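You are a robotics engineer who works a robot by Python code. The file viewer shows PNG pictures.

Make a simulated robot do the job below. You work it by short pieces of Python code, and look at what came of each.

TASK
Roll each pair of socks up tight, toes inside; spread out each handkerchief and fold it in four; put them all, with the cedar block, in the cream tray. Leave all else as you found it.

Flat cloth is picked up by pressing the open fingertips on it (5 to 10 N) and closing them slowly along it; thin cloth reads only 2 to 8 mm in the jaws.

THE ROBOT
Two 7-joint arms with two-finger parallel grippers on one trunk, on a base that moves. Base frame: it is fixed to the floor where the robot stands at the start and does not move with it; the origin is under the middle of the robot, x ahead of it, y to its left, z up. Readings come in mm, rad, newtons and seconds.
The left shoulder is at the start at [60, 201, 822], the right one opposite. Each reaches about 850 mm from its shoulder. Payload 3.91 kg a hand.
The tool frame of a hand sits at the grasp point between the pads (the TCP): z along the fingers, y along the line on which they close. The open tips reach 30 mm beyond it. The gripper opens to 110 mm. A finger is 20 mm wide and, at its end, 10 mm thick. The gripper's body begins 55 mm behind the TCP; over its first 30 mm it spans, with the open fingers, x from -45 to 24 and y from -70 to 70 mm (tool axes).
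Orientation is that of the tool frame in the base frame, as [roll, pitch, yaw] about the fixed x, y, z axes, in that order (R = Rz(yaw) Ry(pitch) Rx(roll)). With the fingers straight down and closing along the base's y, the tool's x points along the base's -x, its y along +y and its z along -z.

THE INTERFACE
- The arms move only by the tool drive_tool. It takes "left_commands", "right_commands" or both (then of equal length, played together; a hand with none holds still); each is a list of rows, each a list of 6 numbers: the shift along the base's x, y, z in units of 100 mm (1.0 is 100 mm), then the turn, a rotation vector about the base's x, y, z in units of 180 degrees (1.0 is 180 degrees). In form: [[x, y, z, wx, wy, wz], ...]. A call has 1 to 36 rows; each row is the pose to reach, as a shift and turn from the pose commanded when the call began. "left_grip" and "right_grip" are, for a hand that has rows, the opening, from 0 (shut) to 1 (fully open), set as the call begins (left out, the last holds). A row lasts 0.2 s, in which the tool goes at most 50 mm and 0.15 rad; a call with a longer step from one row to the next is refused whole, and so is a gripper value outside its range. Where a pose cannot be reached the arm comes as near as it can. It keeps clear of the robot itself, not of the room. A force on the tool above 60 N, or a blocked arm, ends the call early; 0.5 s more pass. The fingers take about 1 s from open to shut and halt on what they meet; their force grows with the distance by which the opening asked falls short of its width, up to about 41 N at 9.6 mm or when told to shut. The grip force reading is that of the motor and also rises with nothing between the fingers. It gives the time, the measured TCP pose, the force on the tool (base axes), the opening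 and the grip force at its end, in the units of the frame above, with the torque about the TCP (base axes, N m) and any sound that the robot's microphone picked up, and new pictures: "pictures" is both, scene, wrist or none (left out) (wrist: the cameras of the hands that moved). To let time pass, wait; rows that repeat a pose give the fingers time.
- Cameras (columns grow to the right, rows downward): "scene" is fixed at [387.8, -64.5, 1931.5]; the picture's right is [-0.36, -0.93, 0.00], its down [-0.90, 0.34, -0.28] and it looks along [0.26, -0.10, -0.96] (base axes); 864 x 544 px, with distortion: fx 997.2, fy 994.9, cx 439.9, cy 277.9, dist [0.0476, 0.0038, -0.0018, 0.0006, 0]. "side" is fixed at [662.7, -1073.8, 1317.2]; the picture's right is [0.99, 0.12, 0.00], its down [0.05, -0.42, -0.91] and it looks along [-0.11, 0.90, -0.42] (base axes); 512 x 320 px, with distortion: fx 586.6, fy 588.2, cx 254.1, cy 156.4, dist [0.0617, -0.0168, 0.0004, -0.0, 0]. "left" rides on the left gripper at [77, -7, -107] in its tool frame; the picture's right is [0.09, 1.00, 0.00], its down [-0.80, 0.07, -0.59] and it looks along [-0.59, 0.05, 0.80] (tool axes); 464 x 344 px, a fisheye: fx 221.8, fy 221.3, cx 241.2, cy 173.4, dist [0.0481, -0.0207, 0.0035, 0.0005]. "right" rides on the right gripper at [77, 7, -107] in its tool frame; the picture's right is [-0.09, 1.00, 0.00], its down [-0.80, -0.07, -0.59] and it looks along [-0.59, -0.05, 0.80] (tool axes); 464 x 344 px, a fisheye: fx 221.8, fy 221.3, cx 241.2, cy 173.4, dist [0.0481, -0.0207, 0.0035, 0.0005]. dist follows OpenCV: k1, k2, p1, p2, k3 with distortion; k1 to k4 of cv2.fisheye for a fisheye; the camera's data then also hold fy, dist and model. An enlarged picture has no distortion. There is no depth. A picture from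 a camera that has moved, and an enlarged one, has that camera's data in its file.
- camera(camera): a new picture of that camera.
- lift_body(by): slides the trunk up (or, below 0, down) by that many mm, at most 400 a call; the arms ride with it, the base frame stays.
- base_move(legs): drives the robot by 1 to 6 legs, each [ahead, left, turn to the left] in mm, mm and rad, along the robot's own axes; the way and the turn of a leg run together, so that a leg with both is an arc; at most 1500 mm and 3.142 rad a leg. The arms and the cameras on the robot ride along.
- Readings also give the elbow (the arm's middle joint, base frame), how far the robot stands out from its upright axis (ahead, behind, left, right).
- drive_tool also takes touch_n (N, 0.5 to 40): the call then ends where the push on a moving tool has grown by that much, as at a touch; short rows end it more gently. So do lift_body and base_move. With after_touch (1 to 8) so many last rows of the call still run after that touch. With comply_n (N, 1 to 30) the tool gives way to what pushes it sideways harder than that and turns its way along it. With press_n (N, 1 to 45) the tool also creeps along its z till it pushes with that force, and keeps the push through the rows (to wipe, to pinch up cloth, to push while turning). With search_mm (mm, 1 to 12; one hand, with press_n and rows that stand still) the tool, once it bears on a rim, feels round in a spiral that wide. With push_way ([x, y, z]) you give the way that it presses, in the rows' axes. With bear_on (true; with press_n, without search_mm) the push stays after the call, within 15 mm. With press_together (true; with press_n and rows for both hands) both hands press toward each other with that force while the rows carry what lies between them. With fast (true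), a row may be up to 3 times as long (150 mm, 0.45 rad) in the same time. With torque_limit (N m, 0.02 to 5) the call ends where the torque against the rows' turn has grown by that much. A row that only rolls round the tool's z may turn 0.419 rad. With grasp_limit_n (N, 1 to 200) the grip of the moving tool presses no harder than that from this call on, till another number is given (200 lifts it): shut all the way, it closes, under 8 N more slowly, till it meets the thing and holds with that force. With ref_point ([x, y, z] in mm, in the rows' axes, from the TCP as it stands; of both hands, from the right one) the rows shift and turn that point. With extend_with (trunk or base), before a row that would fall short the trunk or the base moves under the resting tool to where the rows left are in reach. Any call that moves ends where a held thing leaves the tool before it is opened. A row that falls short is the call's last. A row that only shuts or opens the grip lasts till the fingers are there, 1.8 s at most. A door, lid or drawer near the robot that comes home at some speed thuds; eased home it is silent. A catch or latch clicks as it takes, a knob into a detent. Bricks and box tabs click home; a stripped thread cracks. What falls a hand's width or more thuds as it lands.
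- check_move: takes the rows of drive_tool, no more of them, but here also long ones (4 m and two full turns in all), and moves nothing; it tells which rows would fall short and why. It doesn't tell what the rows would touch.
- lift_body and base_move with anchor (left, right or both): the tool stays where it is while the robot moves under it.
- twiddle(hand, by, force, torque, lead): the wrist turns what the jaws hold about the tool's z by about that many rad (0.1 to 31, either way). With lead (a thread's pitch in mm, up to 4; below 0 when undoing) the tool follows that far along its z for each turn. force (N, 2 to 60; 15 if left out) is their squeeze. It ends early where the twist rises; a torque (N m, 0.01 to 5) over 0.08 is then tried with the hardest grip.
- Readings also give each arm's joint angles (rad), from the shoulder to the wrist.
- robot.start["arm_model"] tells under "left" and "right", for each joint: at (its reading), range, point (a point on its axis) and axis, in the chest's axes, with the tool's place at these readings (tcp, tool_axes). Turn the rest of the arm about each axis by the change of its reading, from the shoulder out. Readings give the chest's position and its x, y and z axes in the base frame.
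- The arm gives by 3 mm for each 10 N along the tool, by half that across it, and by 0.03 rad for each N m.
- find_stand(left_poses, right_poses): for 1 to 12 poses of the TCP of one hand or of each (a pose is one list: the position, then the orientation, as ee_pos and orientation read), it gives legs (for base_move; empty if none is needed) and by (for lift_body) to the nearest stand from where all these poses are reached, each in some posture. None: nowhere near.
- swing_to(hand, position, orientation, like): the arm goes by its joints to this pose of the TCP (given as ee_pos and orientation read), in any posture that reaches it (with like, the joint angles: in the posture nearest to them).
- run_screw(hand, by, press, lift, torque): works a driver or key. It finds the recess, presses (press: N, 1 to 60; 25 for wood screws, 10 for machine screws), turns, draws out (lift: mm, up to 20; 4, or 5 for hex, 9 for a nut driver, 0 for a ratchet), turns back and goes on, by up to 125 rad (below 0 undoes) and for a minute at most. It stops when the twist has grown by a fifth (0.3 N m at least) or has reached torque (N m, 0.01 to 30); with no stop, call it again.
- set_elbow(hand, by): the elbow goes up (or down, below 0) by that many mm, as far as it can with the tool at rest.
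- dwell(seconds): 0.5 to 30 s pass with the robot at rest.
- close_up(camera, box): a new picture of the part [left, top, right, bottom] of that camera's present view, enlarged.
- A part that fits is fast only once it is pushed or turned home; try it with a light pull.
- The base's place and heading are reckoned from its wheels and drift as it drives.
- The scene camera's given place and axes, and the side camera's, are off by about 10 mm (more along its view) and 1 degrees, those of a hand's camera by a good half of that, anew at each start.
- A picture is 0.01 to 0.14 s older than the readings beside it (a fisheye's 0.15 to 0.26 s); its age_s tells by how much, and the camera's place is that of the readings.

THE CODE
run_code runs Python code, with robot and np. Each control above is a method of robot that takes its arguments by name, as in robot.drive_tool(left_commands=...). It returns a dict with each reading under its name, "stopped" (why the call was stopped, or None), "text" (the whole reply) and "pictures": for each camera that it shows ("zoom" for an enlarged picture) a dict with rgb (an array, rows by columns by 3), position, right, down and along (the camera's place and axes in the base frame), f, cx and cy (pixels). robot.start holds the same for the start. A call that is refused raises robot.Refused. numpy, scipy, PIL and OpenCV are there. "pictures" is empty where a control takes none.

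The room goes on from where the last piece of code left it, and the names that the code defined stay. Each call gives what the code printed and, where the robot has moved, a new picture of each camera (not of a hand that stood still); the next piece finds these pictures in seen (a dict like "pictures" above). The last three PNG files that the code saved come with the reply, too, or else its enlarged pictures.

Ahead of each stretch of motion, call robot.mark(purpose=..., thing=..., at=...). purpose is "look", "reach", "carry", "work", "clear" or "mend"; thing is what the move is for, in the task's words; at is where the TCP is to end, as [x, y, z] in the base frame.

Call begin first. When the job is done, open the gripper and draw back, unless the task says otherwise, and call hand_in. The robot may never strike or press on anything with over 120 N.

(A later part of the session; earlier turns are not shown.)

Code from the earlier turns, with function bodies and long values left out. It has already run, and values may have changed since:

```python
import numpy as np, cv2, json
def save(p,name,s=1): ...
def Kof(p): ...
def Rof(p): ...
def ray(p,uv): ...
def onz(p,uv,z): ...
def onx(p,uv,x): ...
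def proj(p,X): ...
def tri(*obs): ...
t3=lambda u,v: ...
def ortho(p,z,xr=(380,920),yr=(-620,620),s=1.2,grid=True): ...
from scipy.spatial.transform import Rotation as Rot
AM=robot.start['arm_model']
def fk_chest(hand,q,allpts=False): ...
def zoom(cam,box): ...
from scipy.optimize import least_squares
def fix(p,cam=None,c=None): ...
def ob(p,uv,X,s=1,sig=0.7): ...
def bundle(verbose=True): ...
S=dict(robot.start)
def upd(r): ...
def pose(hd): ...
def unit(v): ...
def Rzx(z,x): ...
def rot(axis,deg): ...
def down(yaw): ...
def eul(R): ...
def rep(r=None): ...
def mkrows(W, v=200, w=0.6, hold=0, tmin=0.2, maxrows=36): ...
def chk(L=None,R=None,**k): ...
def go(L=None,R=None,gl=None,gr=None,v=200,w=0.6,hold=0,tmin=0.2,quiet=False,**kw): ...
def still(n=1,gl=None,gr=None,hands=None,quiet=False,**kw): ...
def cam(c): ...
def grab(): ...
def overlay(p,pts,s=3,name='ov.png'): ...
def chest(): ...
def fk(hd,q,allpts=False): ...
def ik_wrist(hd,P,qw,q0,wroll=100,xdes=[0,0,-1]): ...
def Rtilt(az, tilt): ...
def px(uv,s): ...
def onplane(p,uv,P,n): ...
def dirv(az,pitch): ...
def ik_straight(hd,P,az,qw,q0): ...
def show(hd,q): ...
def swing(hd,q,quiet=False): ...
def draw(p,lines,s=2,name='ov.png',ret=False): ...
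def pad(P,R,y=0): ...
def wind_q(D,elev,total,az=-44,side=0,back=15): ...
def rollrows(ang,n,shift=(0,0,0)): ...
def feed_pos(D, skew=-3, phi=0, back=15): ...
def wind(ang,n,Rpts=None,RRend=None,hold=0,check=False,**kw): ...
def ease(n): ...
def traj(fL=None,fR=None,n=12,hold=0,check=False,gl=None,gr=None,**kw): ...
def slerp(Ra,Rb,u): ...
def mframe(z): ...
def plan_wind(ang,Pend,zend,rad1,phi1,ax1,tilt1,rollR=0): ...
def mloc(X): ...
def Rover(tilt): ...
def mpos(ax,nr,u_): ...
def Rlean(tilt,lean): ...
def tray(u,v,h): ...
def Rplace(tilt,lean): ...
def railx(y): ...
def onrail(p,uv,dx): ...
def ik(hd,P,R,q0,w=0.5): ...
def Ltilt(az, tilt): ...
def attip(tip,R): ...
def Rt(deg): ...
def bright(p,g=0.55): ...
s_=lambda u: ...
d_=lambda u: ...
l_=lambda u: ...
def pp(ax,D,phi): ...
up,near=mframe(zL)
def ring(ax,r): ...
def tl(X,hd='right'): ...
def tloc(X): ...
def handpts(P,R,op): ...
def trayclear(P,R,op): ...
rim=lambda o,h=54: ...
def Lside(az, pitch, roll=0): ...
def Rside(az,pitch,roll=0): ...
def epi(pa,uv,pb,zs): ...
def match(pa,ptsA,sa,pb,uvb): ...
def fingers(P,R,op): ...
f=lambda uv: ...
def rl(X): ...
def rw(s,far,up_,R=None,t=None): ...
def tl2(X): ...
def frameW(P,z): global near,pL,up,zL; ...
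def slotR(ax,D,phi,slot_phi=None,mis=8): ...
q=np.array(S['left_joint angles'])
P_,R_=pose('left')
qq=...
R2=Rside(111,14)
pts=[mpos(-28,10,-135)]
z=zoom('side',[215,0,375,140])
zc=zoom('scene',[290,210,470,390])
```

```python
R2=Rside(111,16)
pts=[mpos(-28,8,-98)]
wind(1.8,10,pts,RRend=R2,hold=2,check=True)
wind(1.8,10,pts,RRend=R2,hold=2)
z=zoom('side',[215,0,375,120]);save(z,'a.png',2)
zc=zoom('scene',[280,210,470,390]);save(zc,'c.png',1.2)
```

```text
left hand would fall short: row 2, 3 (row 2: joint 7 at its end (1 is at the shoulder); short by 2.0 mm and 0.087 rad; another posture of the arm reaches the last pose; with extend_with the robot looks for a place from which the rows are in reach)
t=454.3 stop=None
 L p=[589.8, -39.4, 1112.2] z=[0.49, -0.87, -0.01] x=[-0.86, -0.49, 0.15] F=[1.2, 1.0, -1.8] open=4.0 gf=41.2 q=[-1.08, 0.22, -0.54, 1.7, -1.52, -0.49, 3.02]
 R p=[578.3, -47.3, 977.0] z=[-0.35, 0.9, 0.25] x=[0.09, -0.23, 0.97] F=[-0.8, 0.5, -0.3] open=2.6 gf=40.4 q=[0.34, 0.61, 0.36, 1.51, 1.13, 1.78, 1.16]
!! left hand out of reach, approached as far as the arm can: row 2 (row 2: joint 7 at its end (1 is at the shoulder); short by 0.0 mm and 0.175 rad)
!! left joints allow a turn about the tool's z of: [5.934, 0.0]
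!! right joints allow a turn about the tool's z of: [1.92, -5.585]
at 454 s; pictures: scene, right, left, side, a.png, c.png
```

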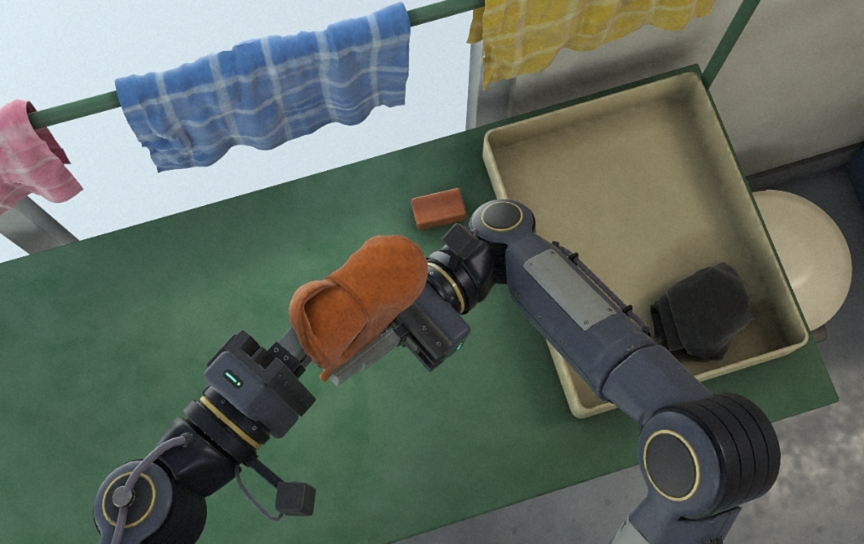

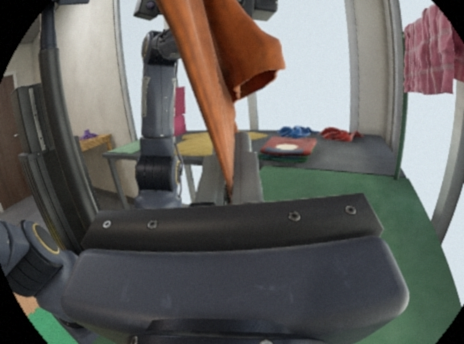

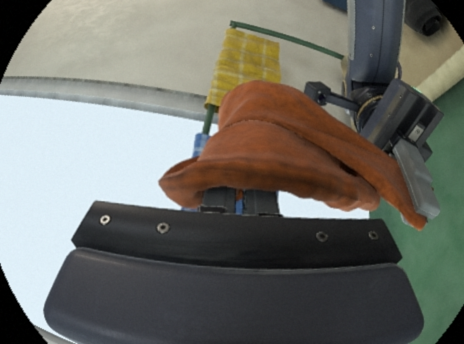

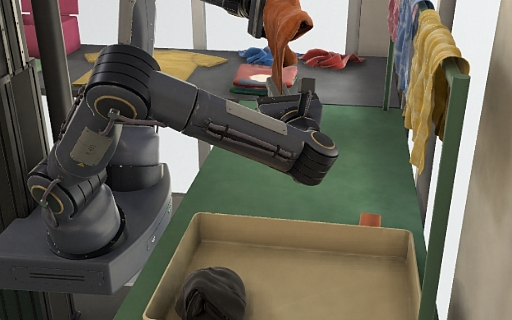

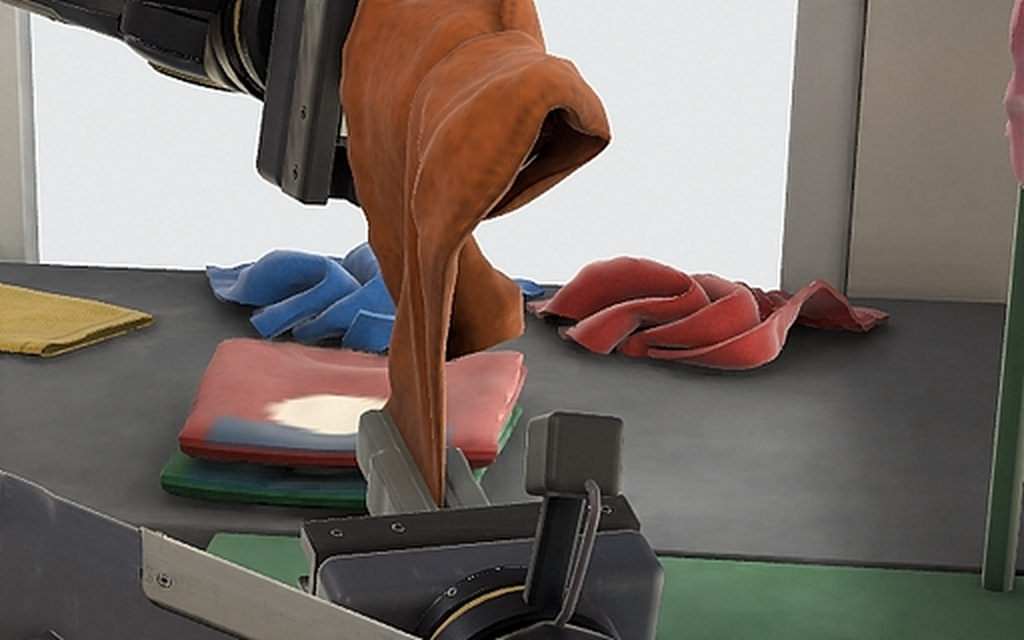

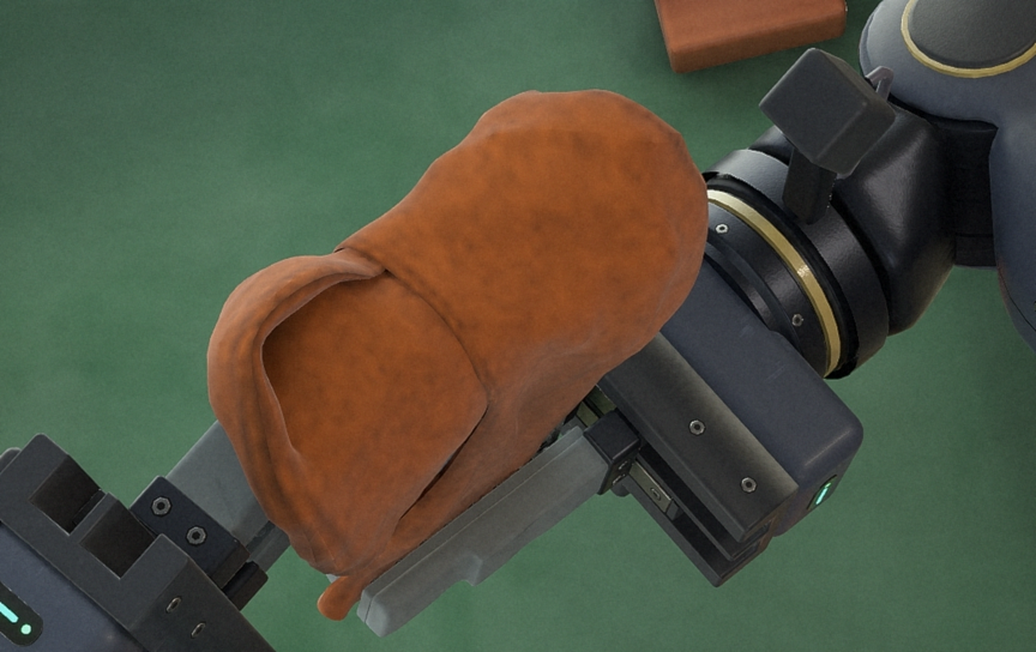

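```python
q=np.array(S['left_joint angles']);P_,R_=pose('left');print(S['left_elbow'])
for daz in (-8,8):
  print('daz',daz);qq=q.copy();Rt=rot([0,0,1],daz)@R_
  for q3 in np.arange(-0.5,1.7,0.3):
    def res(x):
        p,Rr=fk('left',x); return np.r_[p-P_,300*Rot.from_matrix(Rr@Rt.T).as_rotvec(),100*(x[2]-q3),0.3*(x-qq)]
    s=least_squares(res,qq);qq=s.x
    print(round(q3,2),qq.round(2),np.abs(s.fun[:6]).max().round(1),fk('left',qq,True)[2][3].round(0))
def testrows(daz,dp,ang,n1=2,step=0.14):
    z=R_[:,2];zt=dirv(np.degrees(np.arctan2(z[1],z[0]))+daz,dp)
    ax_=np.cross(z,zt);ax_=ax_/np.linalg.norm(ax_)*np.arccos(z@zt)
    rows=[[0,0,0]+list(ax_*k/n1/np.pi) for k in range(1,n1+1)]
    n=int(np.ceil(ang/step))
    for k in range(1,n+1):
        rr=Rot.from_rotvec(-zt*ang*k/n)*Rot.from_rotvec(ax_)
        rows.append([0,0,0]+list(rr.as_rotvec()/np.pi))
    return rows
for daz,dp in ((-8,0),(8,0),(-5,-10),(5,-10),(10,-10),(0,-15)):
    print(daz,dp,robot.check_move(left_commands=testrows(daz,dp,4.2))['text'][:160])
```

```text
[228.0, 309.0, 1154.0]
daz -8
-0.5 [-0.96  0.26 -0.5   1.63 -1.61 -0.7   3.09] 0.0 [ 243.  301. 1154.]
-0.2 [-0.72  0.24 -0.2   1.63 -1.68 -0.63  3.1 ] 0.0 [ 254.  319. 1149.]
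0.1 [-0.47  0.24  0.1   1.63 -1.75 -0.57  3.12] 0.0 [ 264.  335. 1143.]
0.4 [-0.23  0.25  0.4   1.63 -1.83 -0.5   3.14] 0.0 [ 275.  351. 1136.]
0.7 [ 0.    0.29  0.7   1.63 -1.94 -0.42  3.2 ] 0.0 [ 290.  368. 1126.]
1.0 [ 0.21  0.37  1.    1.63 -2.17 -0.33  3.34] 0.0 [ 312.  389. 1110.]
1.3 [ 0.36  0.51  1.3   1.63 -2.81 -0.22  3.85] 0.0 [ 348.  413. 1079.]
1.6 [ 0.41  0.76  1.6   1.63 -4.05 -0.31  4.89] 0.0 [ 407.  429. 1020.]
daz 8
-0.5 [-1.13  0.2  -0.5   1.74 -1.3  -0.28  2.81] 0.0 [ 222.  314. 1154.]
-0.2 [-0.87  0.18 -0.2   1.74 -1.28 -0.22  2.75] 0.0 [ 232.  328. 1150.]
0.1 [-0.61  0.18  0.1   1.74 -1.24 -0.18  2.67] 0.0 [ 242.  339. 1146.]
0.4 [-0.35  0.19  0.4   1.74 -1.16 -0.13  2.55] 0.0 [ 253.  350. 1142.]
0.7 [-0.1   0.22  0.7   1.74 -0.86 -0.07  2.2 ] 0.0 [ 266.  363. 1135.]
1.0 [ 0.13  0.28  1.    1.74  0.66 -0.06  0.6 ] 0.0 [ 287.  379. 1123.]
1.3 [ 0.3   0.42  1.3   1.74  1.26 -0.2  -0.13] 0.0 [ 324.  401. 1098.]
1.6 [ 0.36  0.68  1.6   1.74  1.29 -0.47 -0.38] 0.0 [ 392.  418. 1043.]
-8 0 left hand would fall short: row 2, 3, 4, 5, 6, 7, 8, 9, 10, 11 (row 2: joint 7 at its end (1 is at the shoulder); short by 2.0 mm and 0.07 rad; another posture 
8 0 every row is in reach
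-5 -10 left hand would fall short: row 1, 2, 3, 4, 5, 6, 7, 8, 9, 23, 24, 25 (row 1: joint 7 at its end (1 is at the shoulder); short by 0.0 mm and 0.087 rad; another 
5 -10 left hand would fall short: row 1, 2, 3, 4, 5, 6, 7, 22, 23, 24, 25 (row 1: joint 7 at its end (1 is at the shoulder); short by 0.0 mm and 0.087 rad; another po
10 -10 left hand would fall short: row 1, 2, 3, 4, 5, 6, 22, 23, 24, 25, 26, 27, 28, 29, 30, 31, 32 (row 1: joint 7 at its end (1 is at the shoulder); short by 0.0 mm 
0 -15 left hand would fall short: row 1, 2, 3, 4, 5, 6, 7, 8, 9, 10, 22, 23, 24, 25 (row 1: joint 7 at its end (1 is at the shoulder); short by 0.0 mm and 0.122 rad;
at 454 s; pictures: scene, side
```

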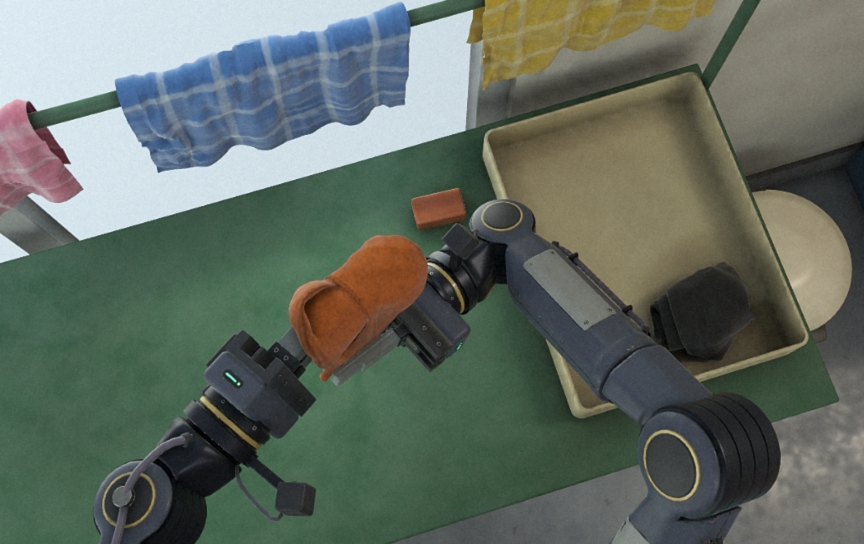

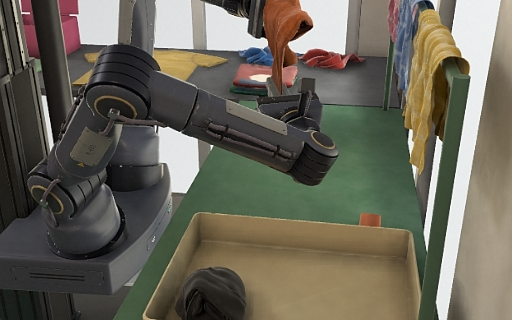

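```python
P_,R_=pose('left')
rowsL=testrows(8,0,1.68,n1=2,step=0.14)
frameW(P_,dirv(-53,0))
pR,RR=pose('right');tip0=pR+30*RR[:,2];print(mloc(tip0),len(rowsL))
tip1=mpos(-27,8,-95);R2=Rside(113,16)
n=len(rowsL);rowsR=[]
for k in range(1,n+1):
    u=max(0,(k-2))/(n-2);Ro=slerp(RR,R2,u);p=tip0+(tip1-tip0)*u-30*Ro[:,2]
    rowsR.append(list((p-pR)/100)+list(Rot.from_matrix(Ro@RR.T).as_rotvec()/np.pi))
t=robot.check_move(left_commands=rowsL,right_commands=rowsR)['text'];print(t)
if 'every' in t:
    robot.mark(purpose='work',thing='orange socks',at=P_.tolist())
    r=upd(robot.drive_tool(left_commands=rowsL+rowsL[-1:]*2,right_commands=rowsR+rowsR[-1:]*2));rep()
    print([l for l in r['text'].split('\n') if 'short' in l or 'allow' in l])
    z=zoom('side',[215,0,375,120]);save(z,'a.png',2)
    zc=zoom('scene',[280,210,470,390]);save(zc,'c.png',1.2)
```

```text
[ -29.    6. -128.] 14
every row is in reach
t=457.7 stop=None
 L p=[589.7, -38.8, 1111.6] z=[0.61, -0.79, -0.0] x=[0.2, 0.15, 0.97] F=[1.1, 1.1, -4.4] open=4.0 gf=40.9 q=[0.06, 0.25, 0.9, 1.75, -0.06, -0.05, 3.03]
 R p=[578.1, -48.4, 1010.6] z=[-0.37, 0.88, 0.28] x=[0.11, -0.26, 0.96] F=[-1.1, -0.1, 2.6] open=2.6 gf=41.2 q=[0.33, 0.58, 0.39, 1.46, 1.18, 1.81, 1.25]
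["left joints allow a turn about the tool's z of: [6.283, -2.443]", "right joints allow a turn about the tool's z of: [1.745, -5.585]"]
at 459 s; pictures: scene, right, left, side, a.png, c.png
```

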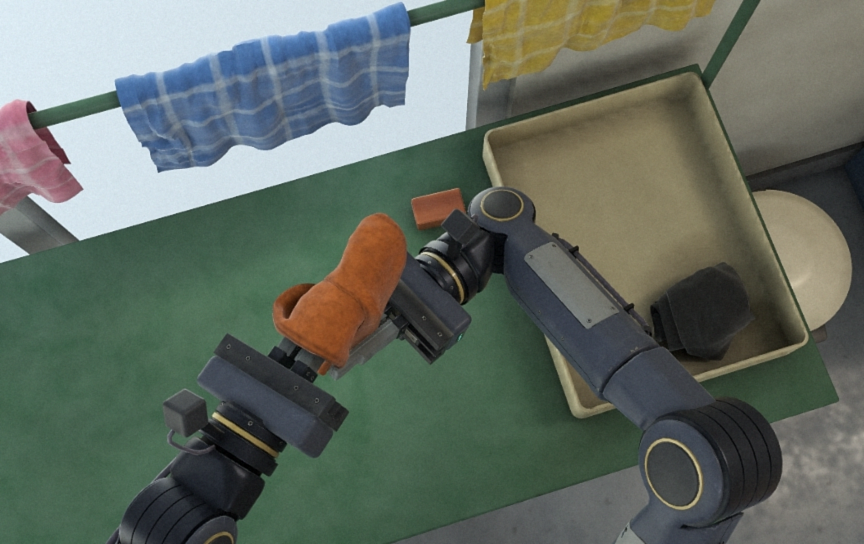

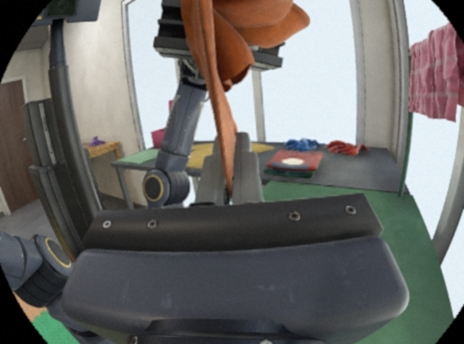

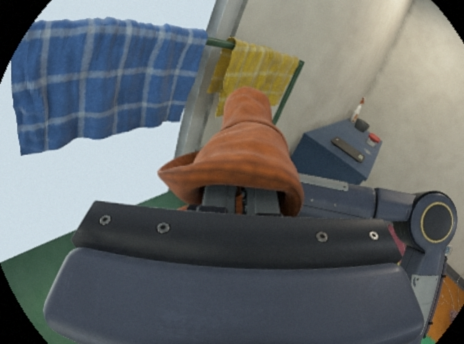

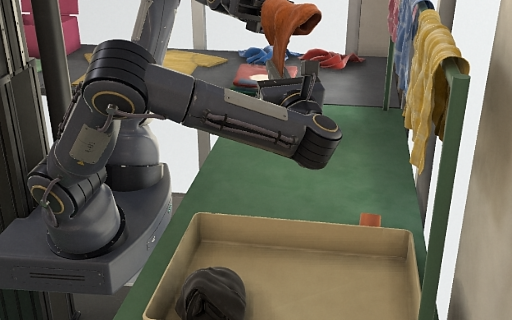

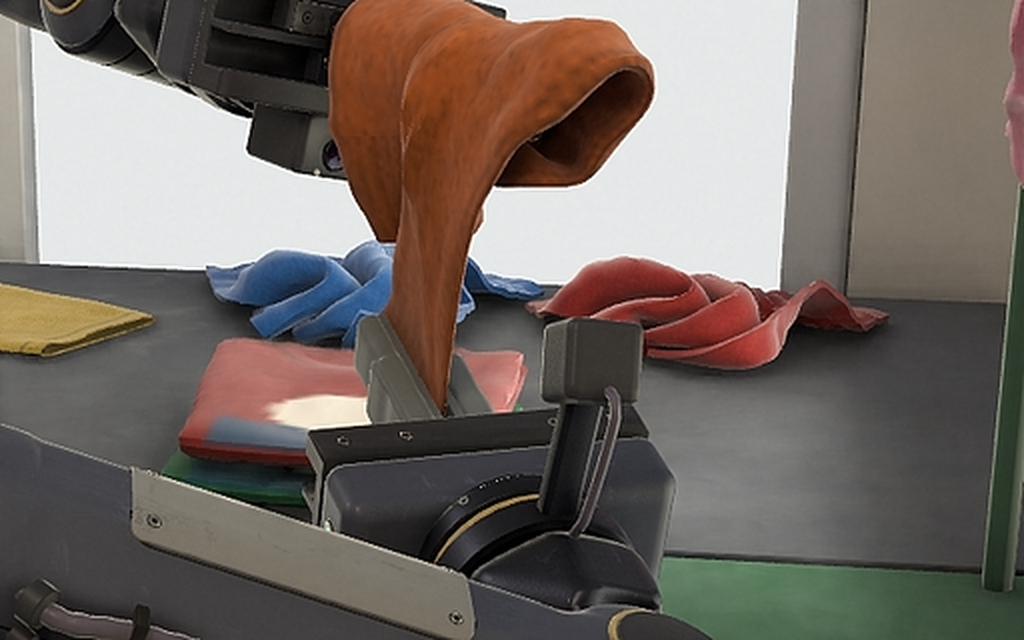

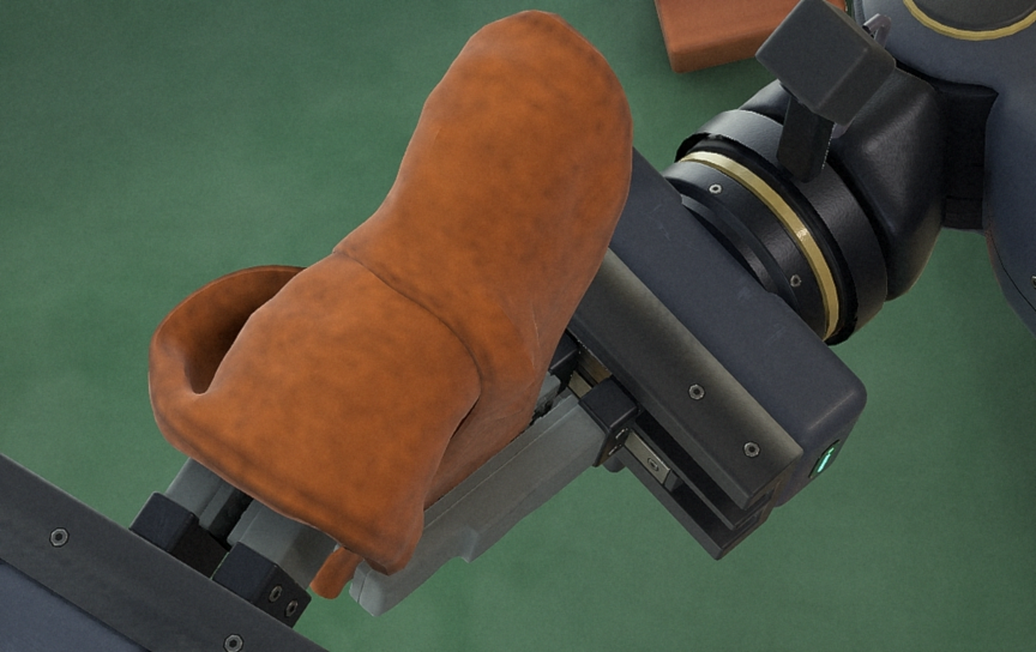

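```python
P_,R_=pose('left');frameW(P_,R_[:,2])
pts=[mpos(0,25,-125),mpos(25,70,-150),mpos(45,125,-130)]
R2=Rside(100,0)
wind(-7.4,19,pts,RRend=R2,check=True)
qe=np.array(S['left_joint angles']);qe[6]=-2.9;qe[4]-=7.4-5.93
print(fk('left',qe)[1][:,0].round(2),near.round(2))
for P,az,pt in [((590,-50,980),-35,-20),((585,100,870),-25,-35),((580,260,812),-20,-40)]:
    z=dirv(az,pt);u_,n_=mframe(z)
    Rt=Rzx(z,n_);q_,e=ik('left',np.array(P,float),Rt,qe);qe=q_;print(q_.round(2),round(e,1))
```

```text
every row is in reach
[-0.62 -0.44  0.65] [-0.79 -0.61  0.  ]
[-1.48  0.39 -0.81  1.88 -1.73  0.06 -2.95] 0.0
[-1.62  0.35 -1.28  2.17 -1.88 -0.09 -2.89] 0.0
[-0.37  0.01 -0.42  2.27 -2.28 -0.09 -2.95] 0.3
at 460 s; pictures: scene, side
```

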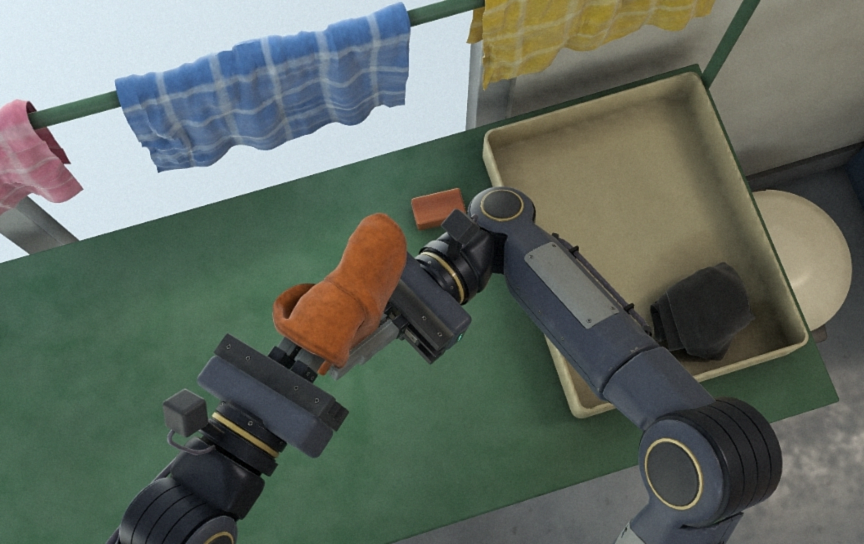

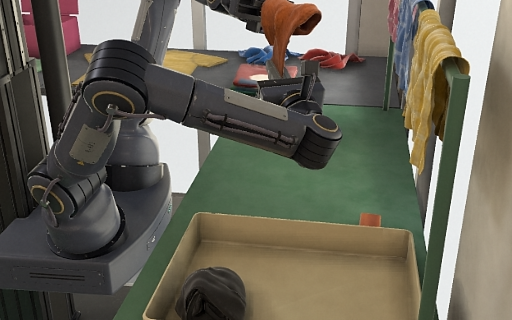

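```python
robot.mark(purpose='mend',thing='orange socks',at=P_.tolist())
wind(-7.4,19,pts,RRend=R2,hold=2)
z=zoom('side',[195,0,375,165]);save(z,'a.png',2)
zc=zoom('scene',[280,220,520,480]);save(zc,'c.png',1.2)
```

```text
t=464.7 stop=None
 L p=[590.1, -39.9, 1111.9] z=[0.61, -0.79, -0.0] x=[-0.6, -0.46, 0.65] F=[0.9, 0.7, -0.1] open=3.6 gf=41.3 q=[-0.89, 0.18, -0.23, 1.75, -1.24, -0.23, -3.01]
 R p=[522.8, -180.5, 979.5] z=[-0.18, 0.98, -0.0] x=[-0.0, -0.0, 1.0] F=[-1.0, 0.1, -1.4] open=2.6 gf=41.3 q=[0.6, 0.31, 0.22, 1.56, 0.97, 1.96, 1.13]
!! left joints allow a turn about the tool's z of: [0.0, -6.283]
!! right joints allow a turn about the tool's z of: [1.92, -4.189]
at 466 s; pictures: scene, right, left, side, a.png, c.png
```

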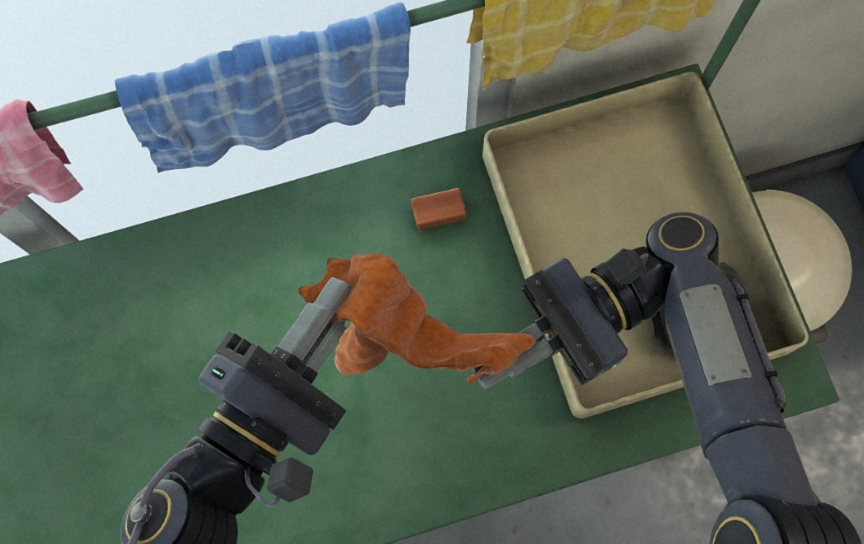

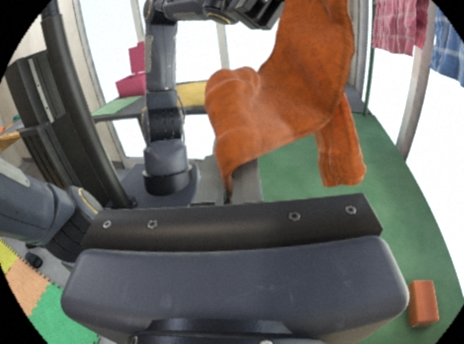

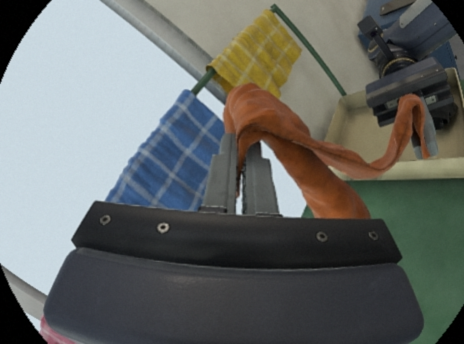

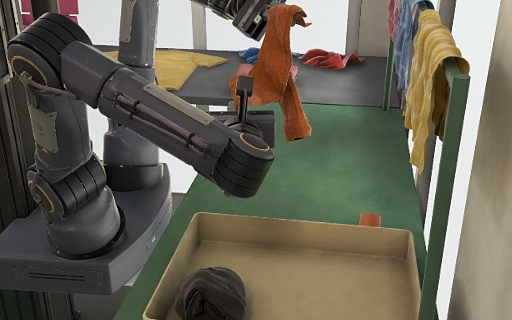

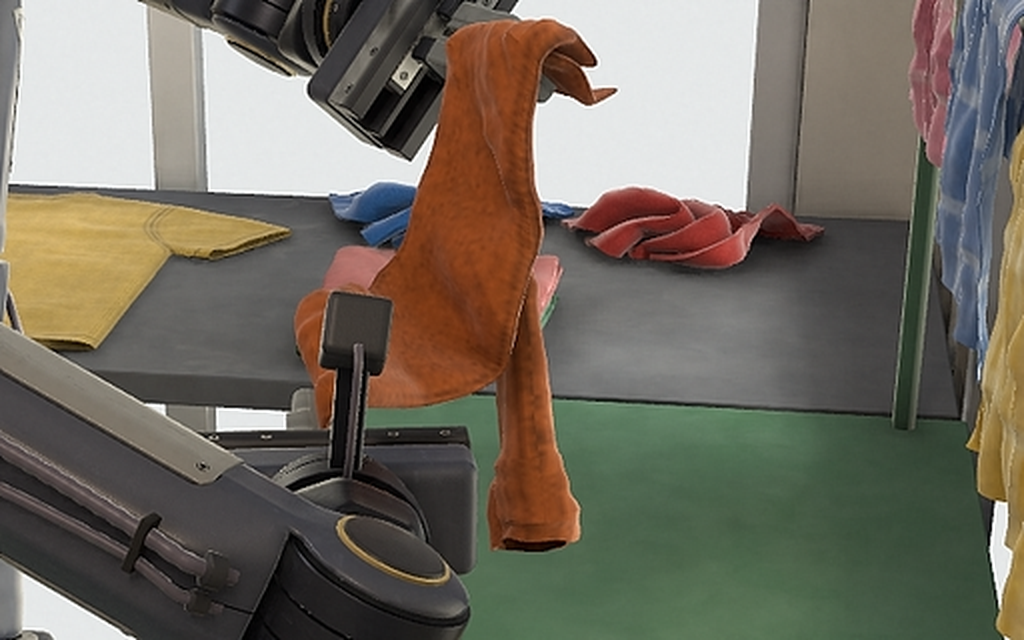

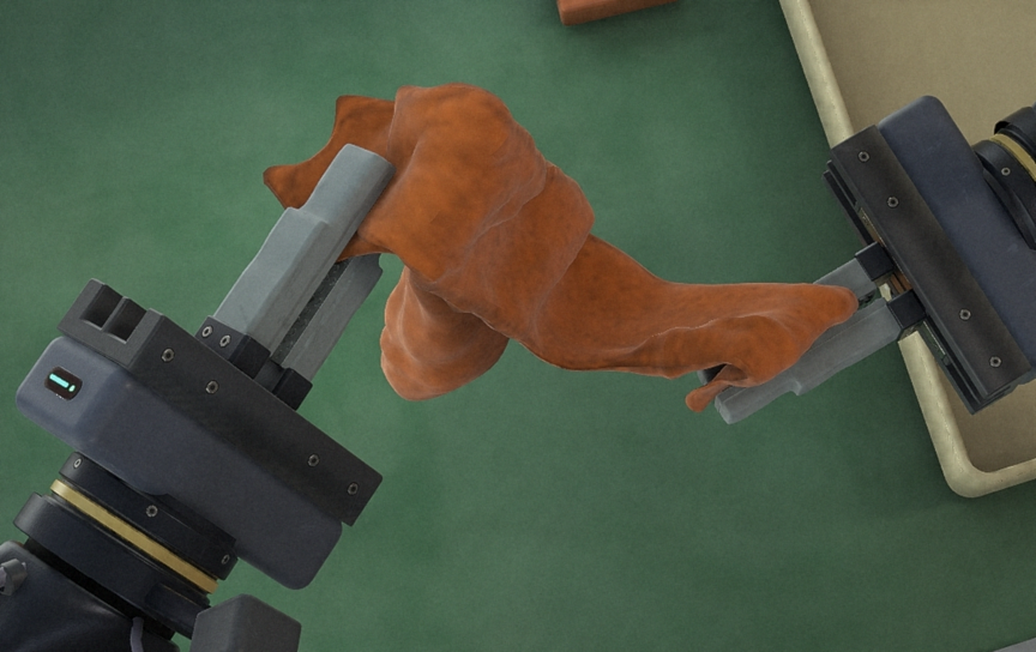

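```python
P_,R_=pose('left')
def Lph(az,pt,phi):
    z=dirv(az,pt);u_,n_=mframe(z);return Rzx(z,np.cos(np.radians(phi))*u_+np.sin(np.radians(phi))*n_)
WL=[(np.array([595,-25,990.]),Lph(-48,-18,45)),(np.array([595,90,880.]),Lph(-42,-33,42)),(np.array([595,255,818.]),Lph(-38,-42,40))]
WR=[(np.array([540,-215,950.]),Rside(92,-4)),(np.array([560,-115,925.]),Rside(82,-8)),(np.array([575,50,905.]),Rside(70,-12))]
print(np.min(handpts(*WL[-1],30)[:,2]),np.min(handpts(*WR[-1],3)[:,2]))
r=chk(L=WL,R=WR,v=140)
if 'every' in r['text']:
    robot.mark(purpose='mend',thing='orange socks',at=WL[-1][0].tolist())
    go(L=WL,R=WR,v=140,hold=1)
    z=zoom('side',[160,40,380,200]);save(z,'a.png',2)
    zc=zoom('scene',[60,280,460,544]);save(zc,'c.png',1.3)
```

```text
780.2911550188501 857.2453735852051
18 rows: every row is in reach
t=472.1 stop=None
 L p=[594.8, 255.5, 818.3] z=[0.58, -0.46, -0.67] x=[0.01, -0.82, 0.57] F=[0.8, 0.2, 0.3] open=3.6 gf=40.8 q=[-0.64, 0.12, -0.84, 2.1, -2.25, -0.52, -2.35]
 R p=[575.5, 49.6, 905.0] z=[0.34, 0.92, -0.21] x=[0.07, 0.19, 0.98] F=[-1.0, -0.4, -1.4] open=2.6 gf=40.8 q=[0.18, 0.27, 0.39, 2.06, 1.42, 0.72, 0.89]
at 472 s; pictures: scene, right, left, side, a.png, c.png
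```

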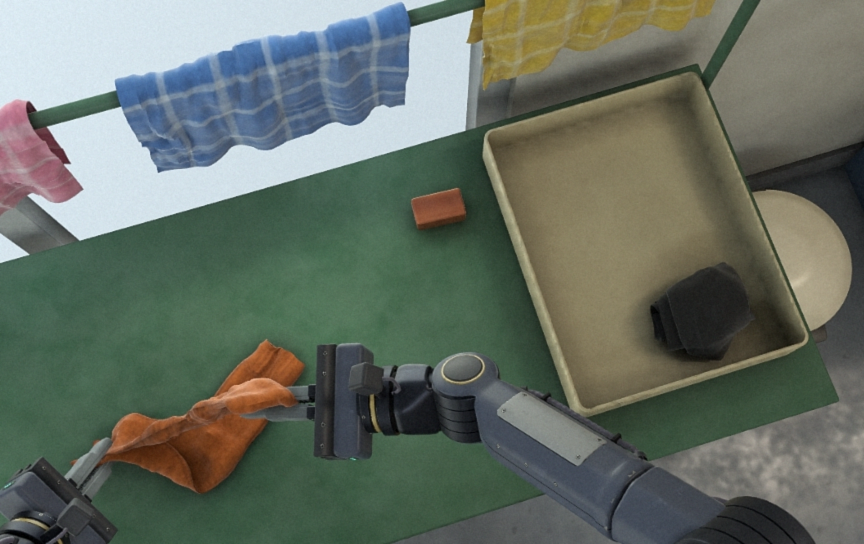

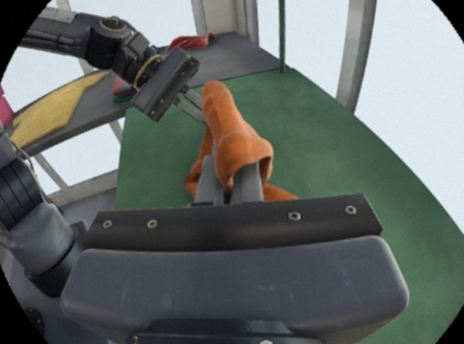

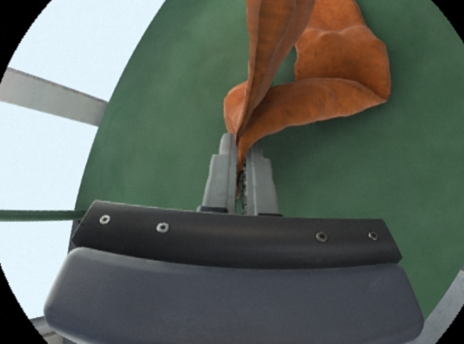

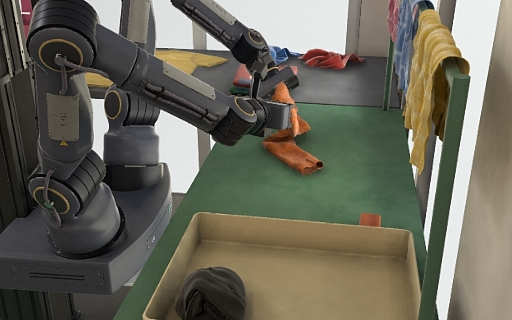

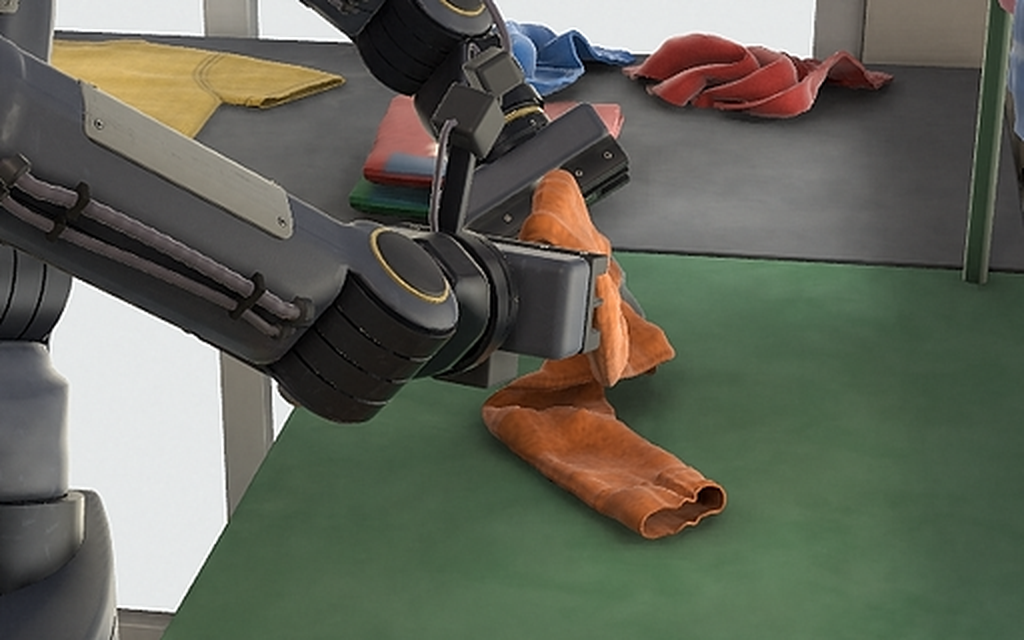

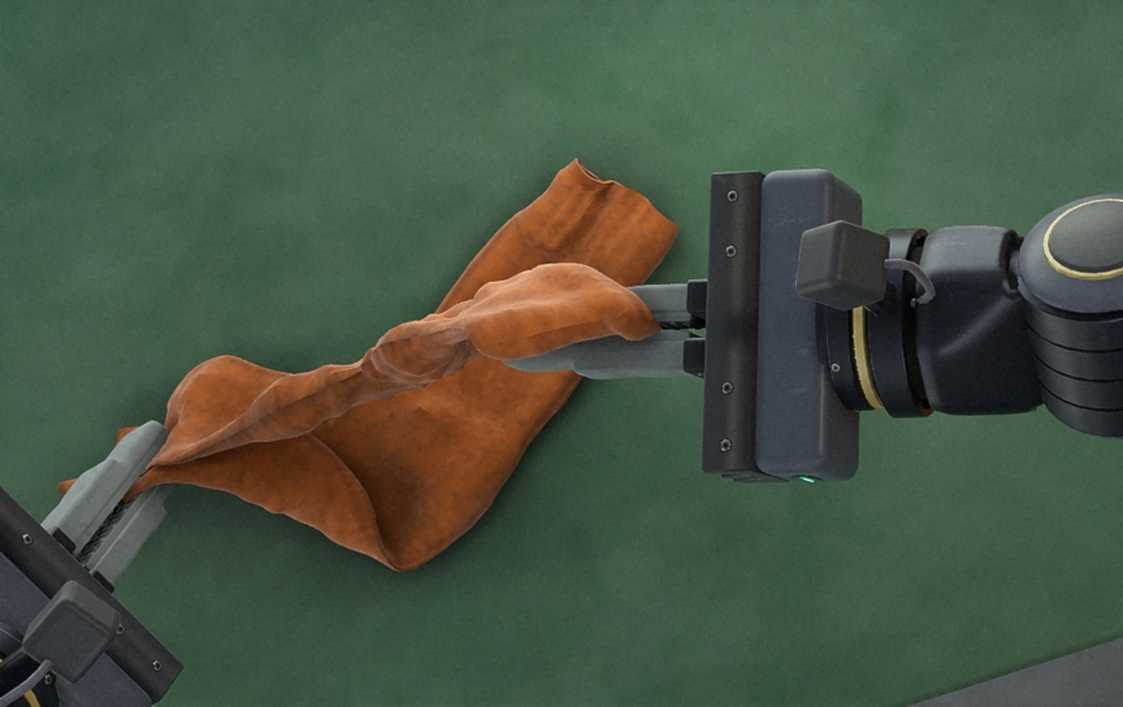

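```python
fc=fix(zc)
for n,uv in [('cuff instep',(577,160)),('cuff heel',(677,232)),('heel',(400,570)),('crook',(430,315))]:
    print(n,np.array(onz(fc,px(uv,1.3),772)).round(0))
PL_,RL_=pose('left');PR_,RR_=pose('right')
Rlay=lambda az,pt: Rside(az,pt,-90)
print(Rlay(-11,-38).round(2))
WL=[(PL_+np.array([-3,8,4]),RL_),(PL_+np.array([-35,75,35]),Lph(-40,-38,30)),(np.array([510,375,900.]),Lph(-45,-29,0))]
WR=[(PR_+np.array([0,6,4]),RR_),(np.array([580,105,985.]),slerp(RR_,Rlay(-5,-25),0.35)),(np.array([590,185,1075.]),Rlay(0,-22))]
r=chk(L=WL,R=WR,v=[15,130,150],w=0.7)
```

```text
cuff instep [676.  45. 772.]
cuff heel [630.  14. 772.]
heel [533. 169. 772.]
crook [632. 125. 772.]
[[ 0.19  0.6   0.77]
 [ 0.98 -0.12 -0.15]
 [ 0.    0.79 -0.62]]
21 rows: every row is in reach
at 472 s; pictures: scene, side
```

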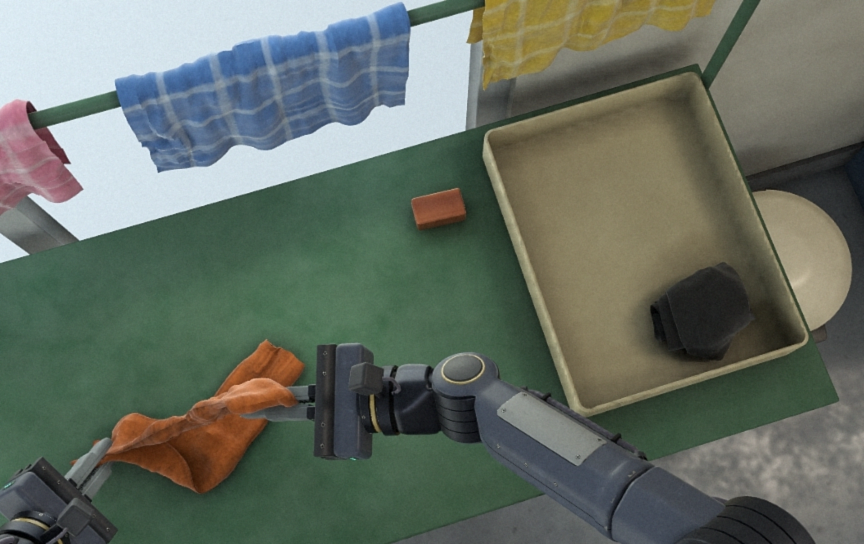

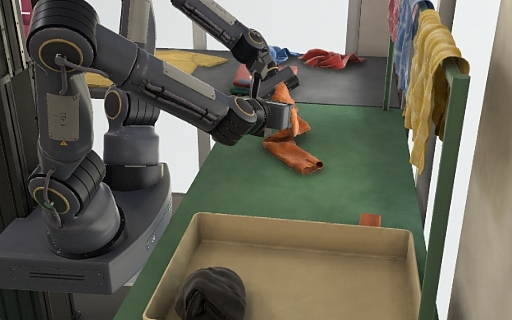

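```python
robot.mark(purpose='mend',thing='orange socks',at=WR[-1][0].tolist())
go(L=WL,R=WR,gl=34,v=[15,130,150],w=0.7,hold=3)
robot.dwell(seconds=0.8)
z=zoom('side',[160,0,380,200]);save(z,'a.png',2)
zc=zoom('scene',[0,260,420,544]);save(zc,'c.png',1.3)
```

```text
t=478.1 stop=None
 L p=[509.9, 375.5, 899.8] z=[0.62, -0.62, -0.48] x=[0.34, -0.34, 0.87] F=[0.7, 0.7, 0.1] open=33.7 gf=0.1 q=[-0.42, -0.28, -0.94, 1.98, -2.52, -1.02, -1.72]
 R p=[589.9, 185.7, 1075.6] z=[0.93, 0.0, -0.37] x=[-0.0, 1.0, 0.0] F=[-0.1, -0.3, -2.1] open=2.6 gf=41.5 q=[-1.35, 0.56, -0.36, 1.34, -1.12, 1.06, 2.91]
at 479 s; pictures: scene, right, left, side, a.png, c.png
```

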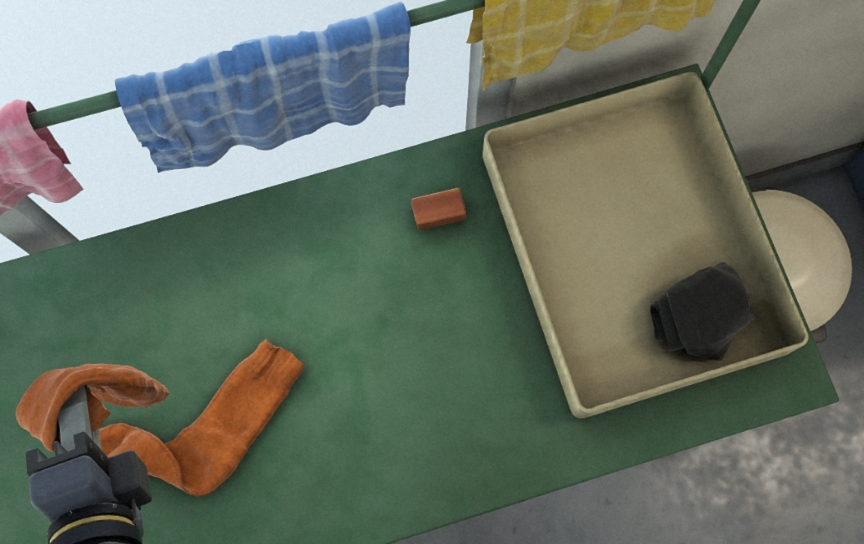

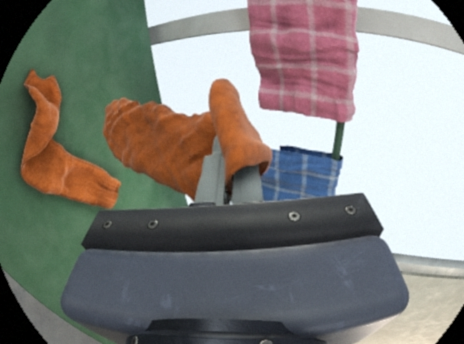

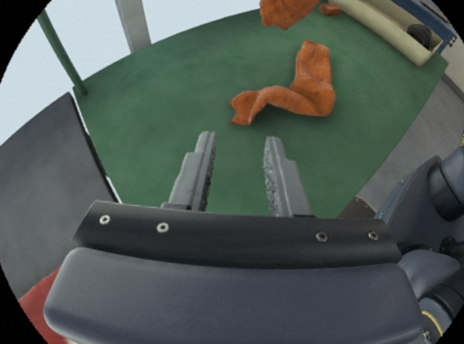

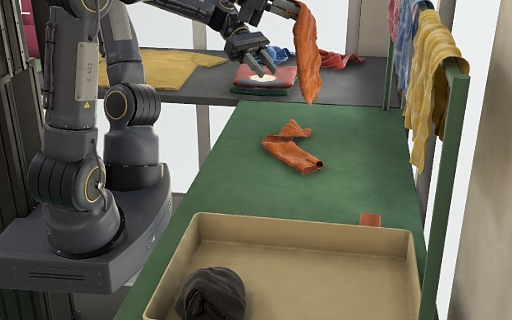

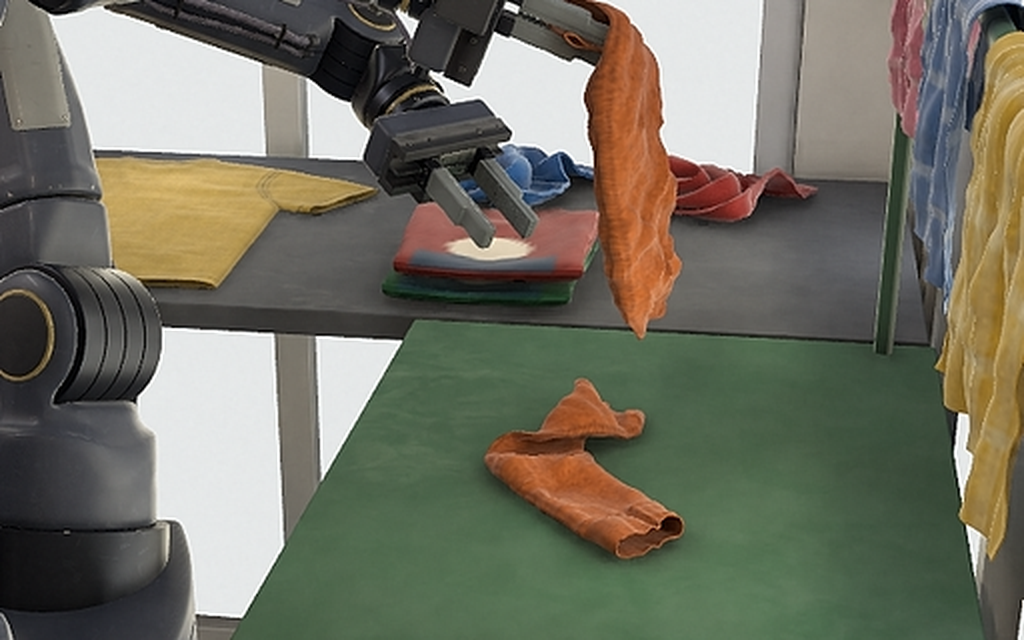

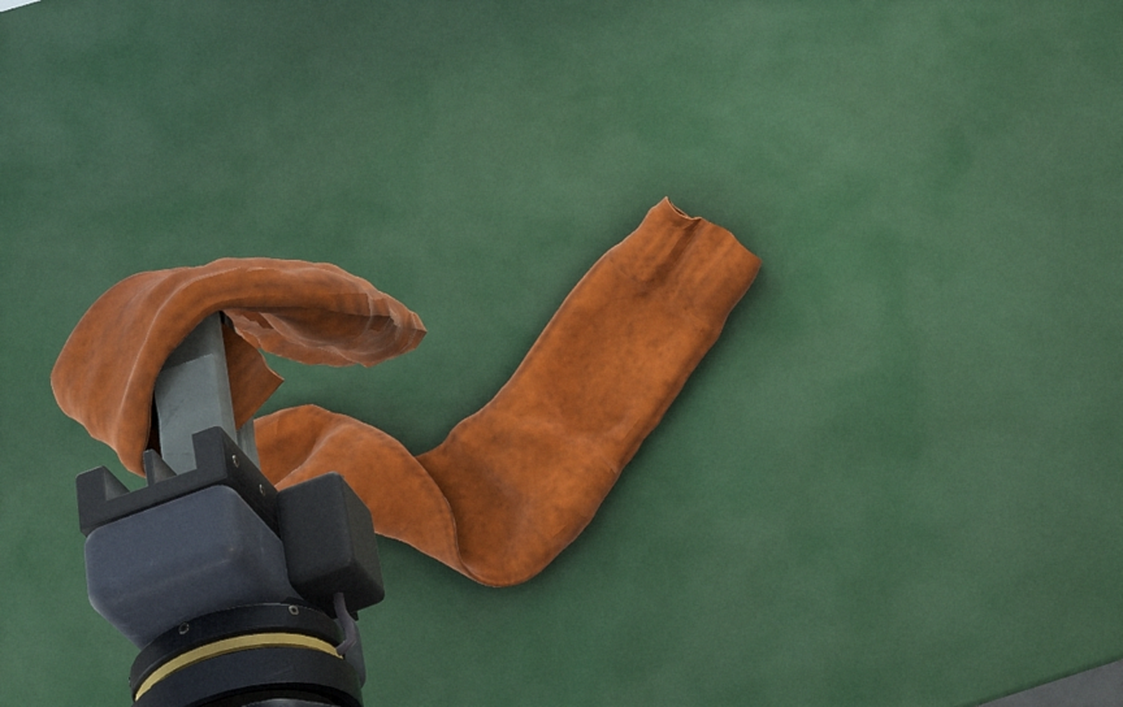

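```python
zr=zoom('right',[0,30,300,240]);save(zr,'a.png',2)
zs=zoom('side',[250,0,350,115]);save(zs,'b.png',2)
zc=zoom('scene',[0,340,190,520]);save(zc,'c.png',1.3)
```

```text
at 479 s; pictures: a.png, b.png, c.png
```

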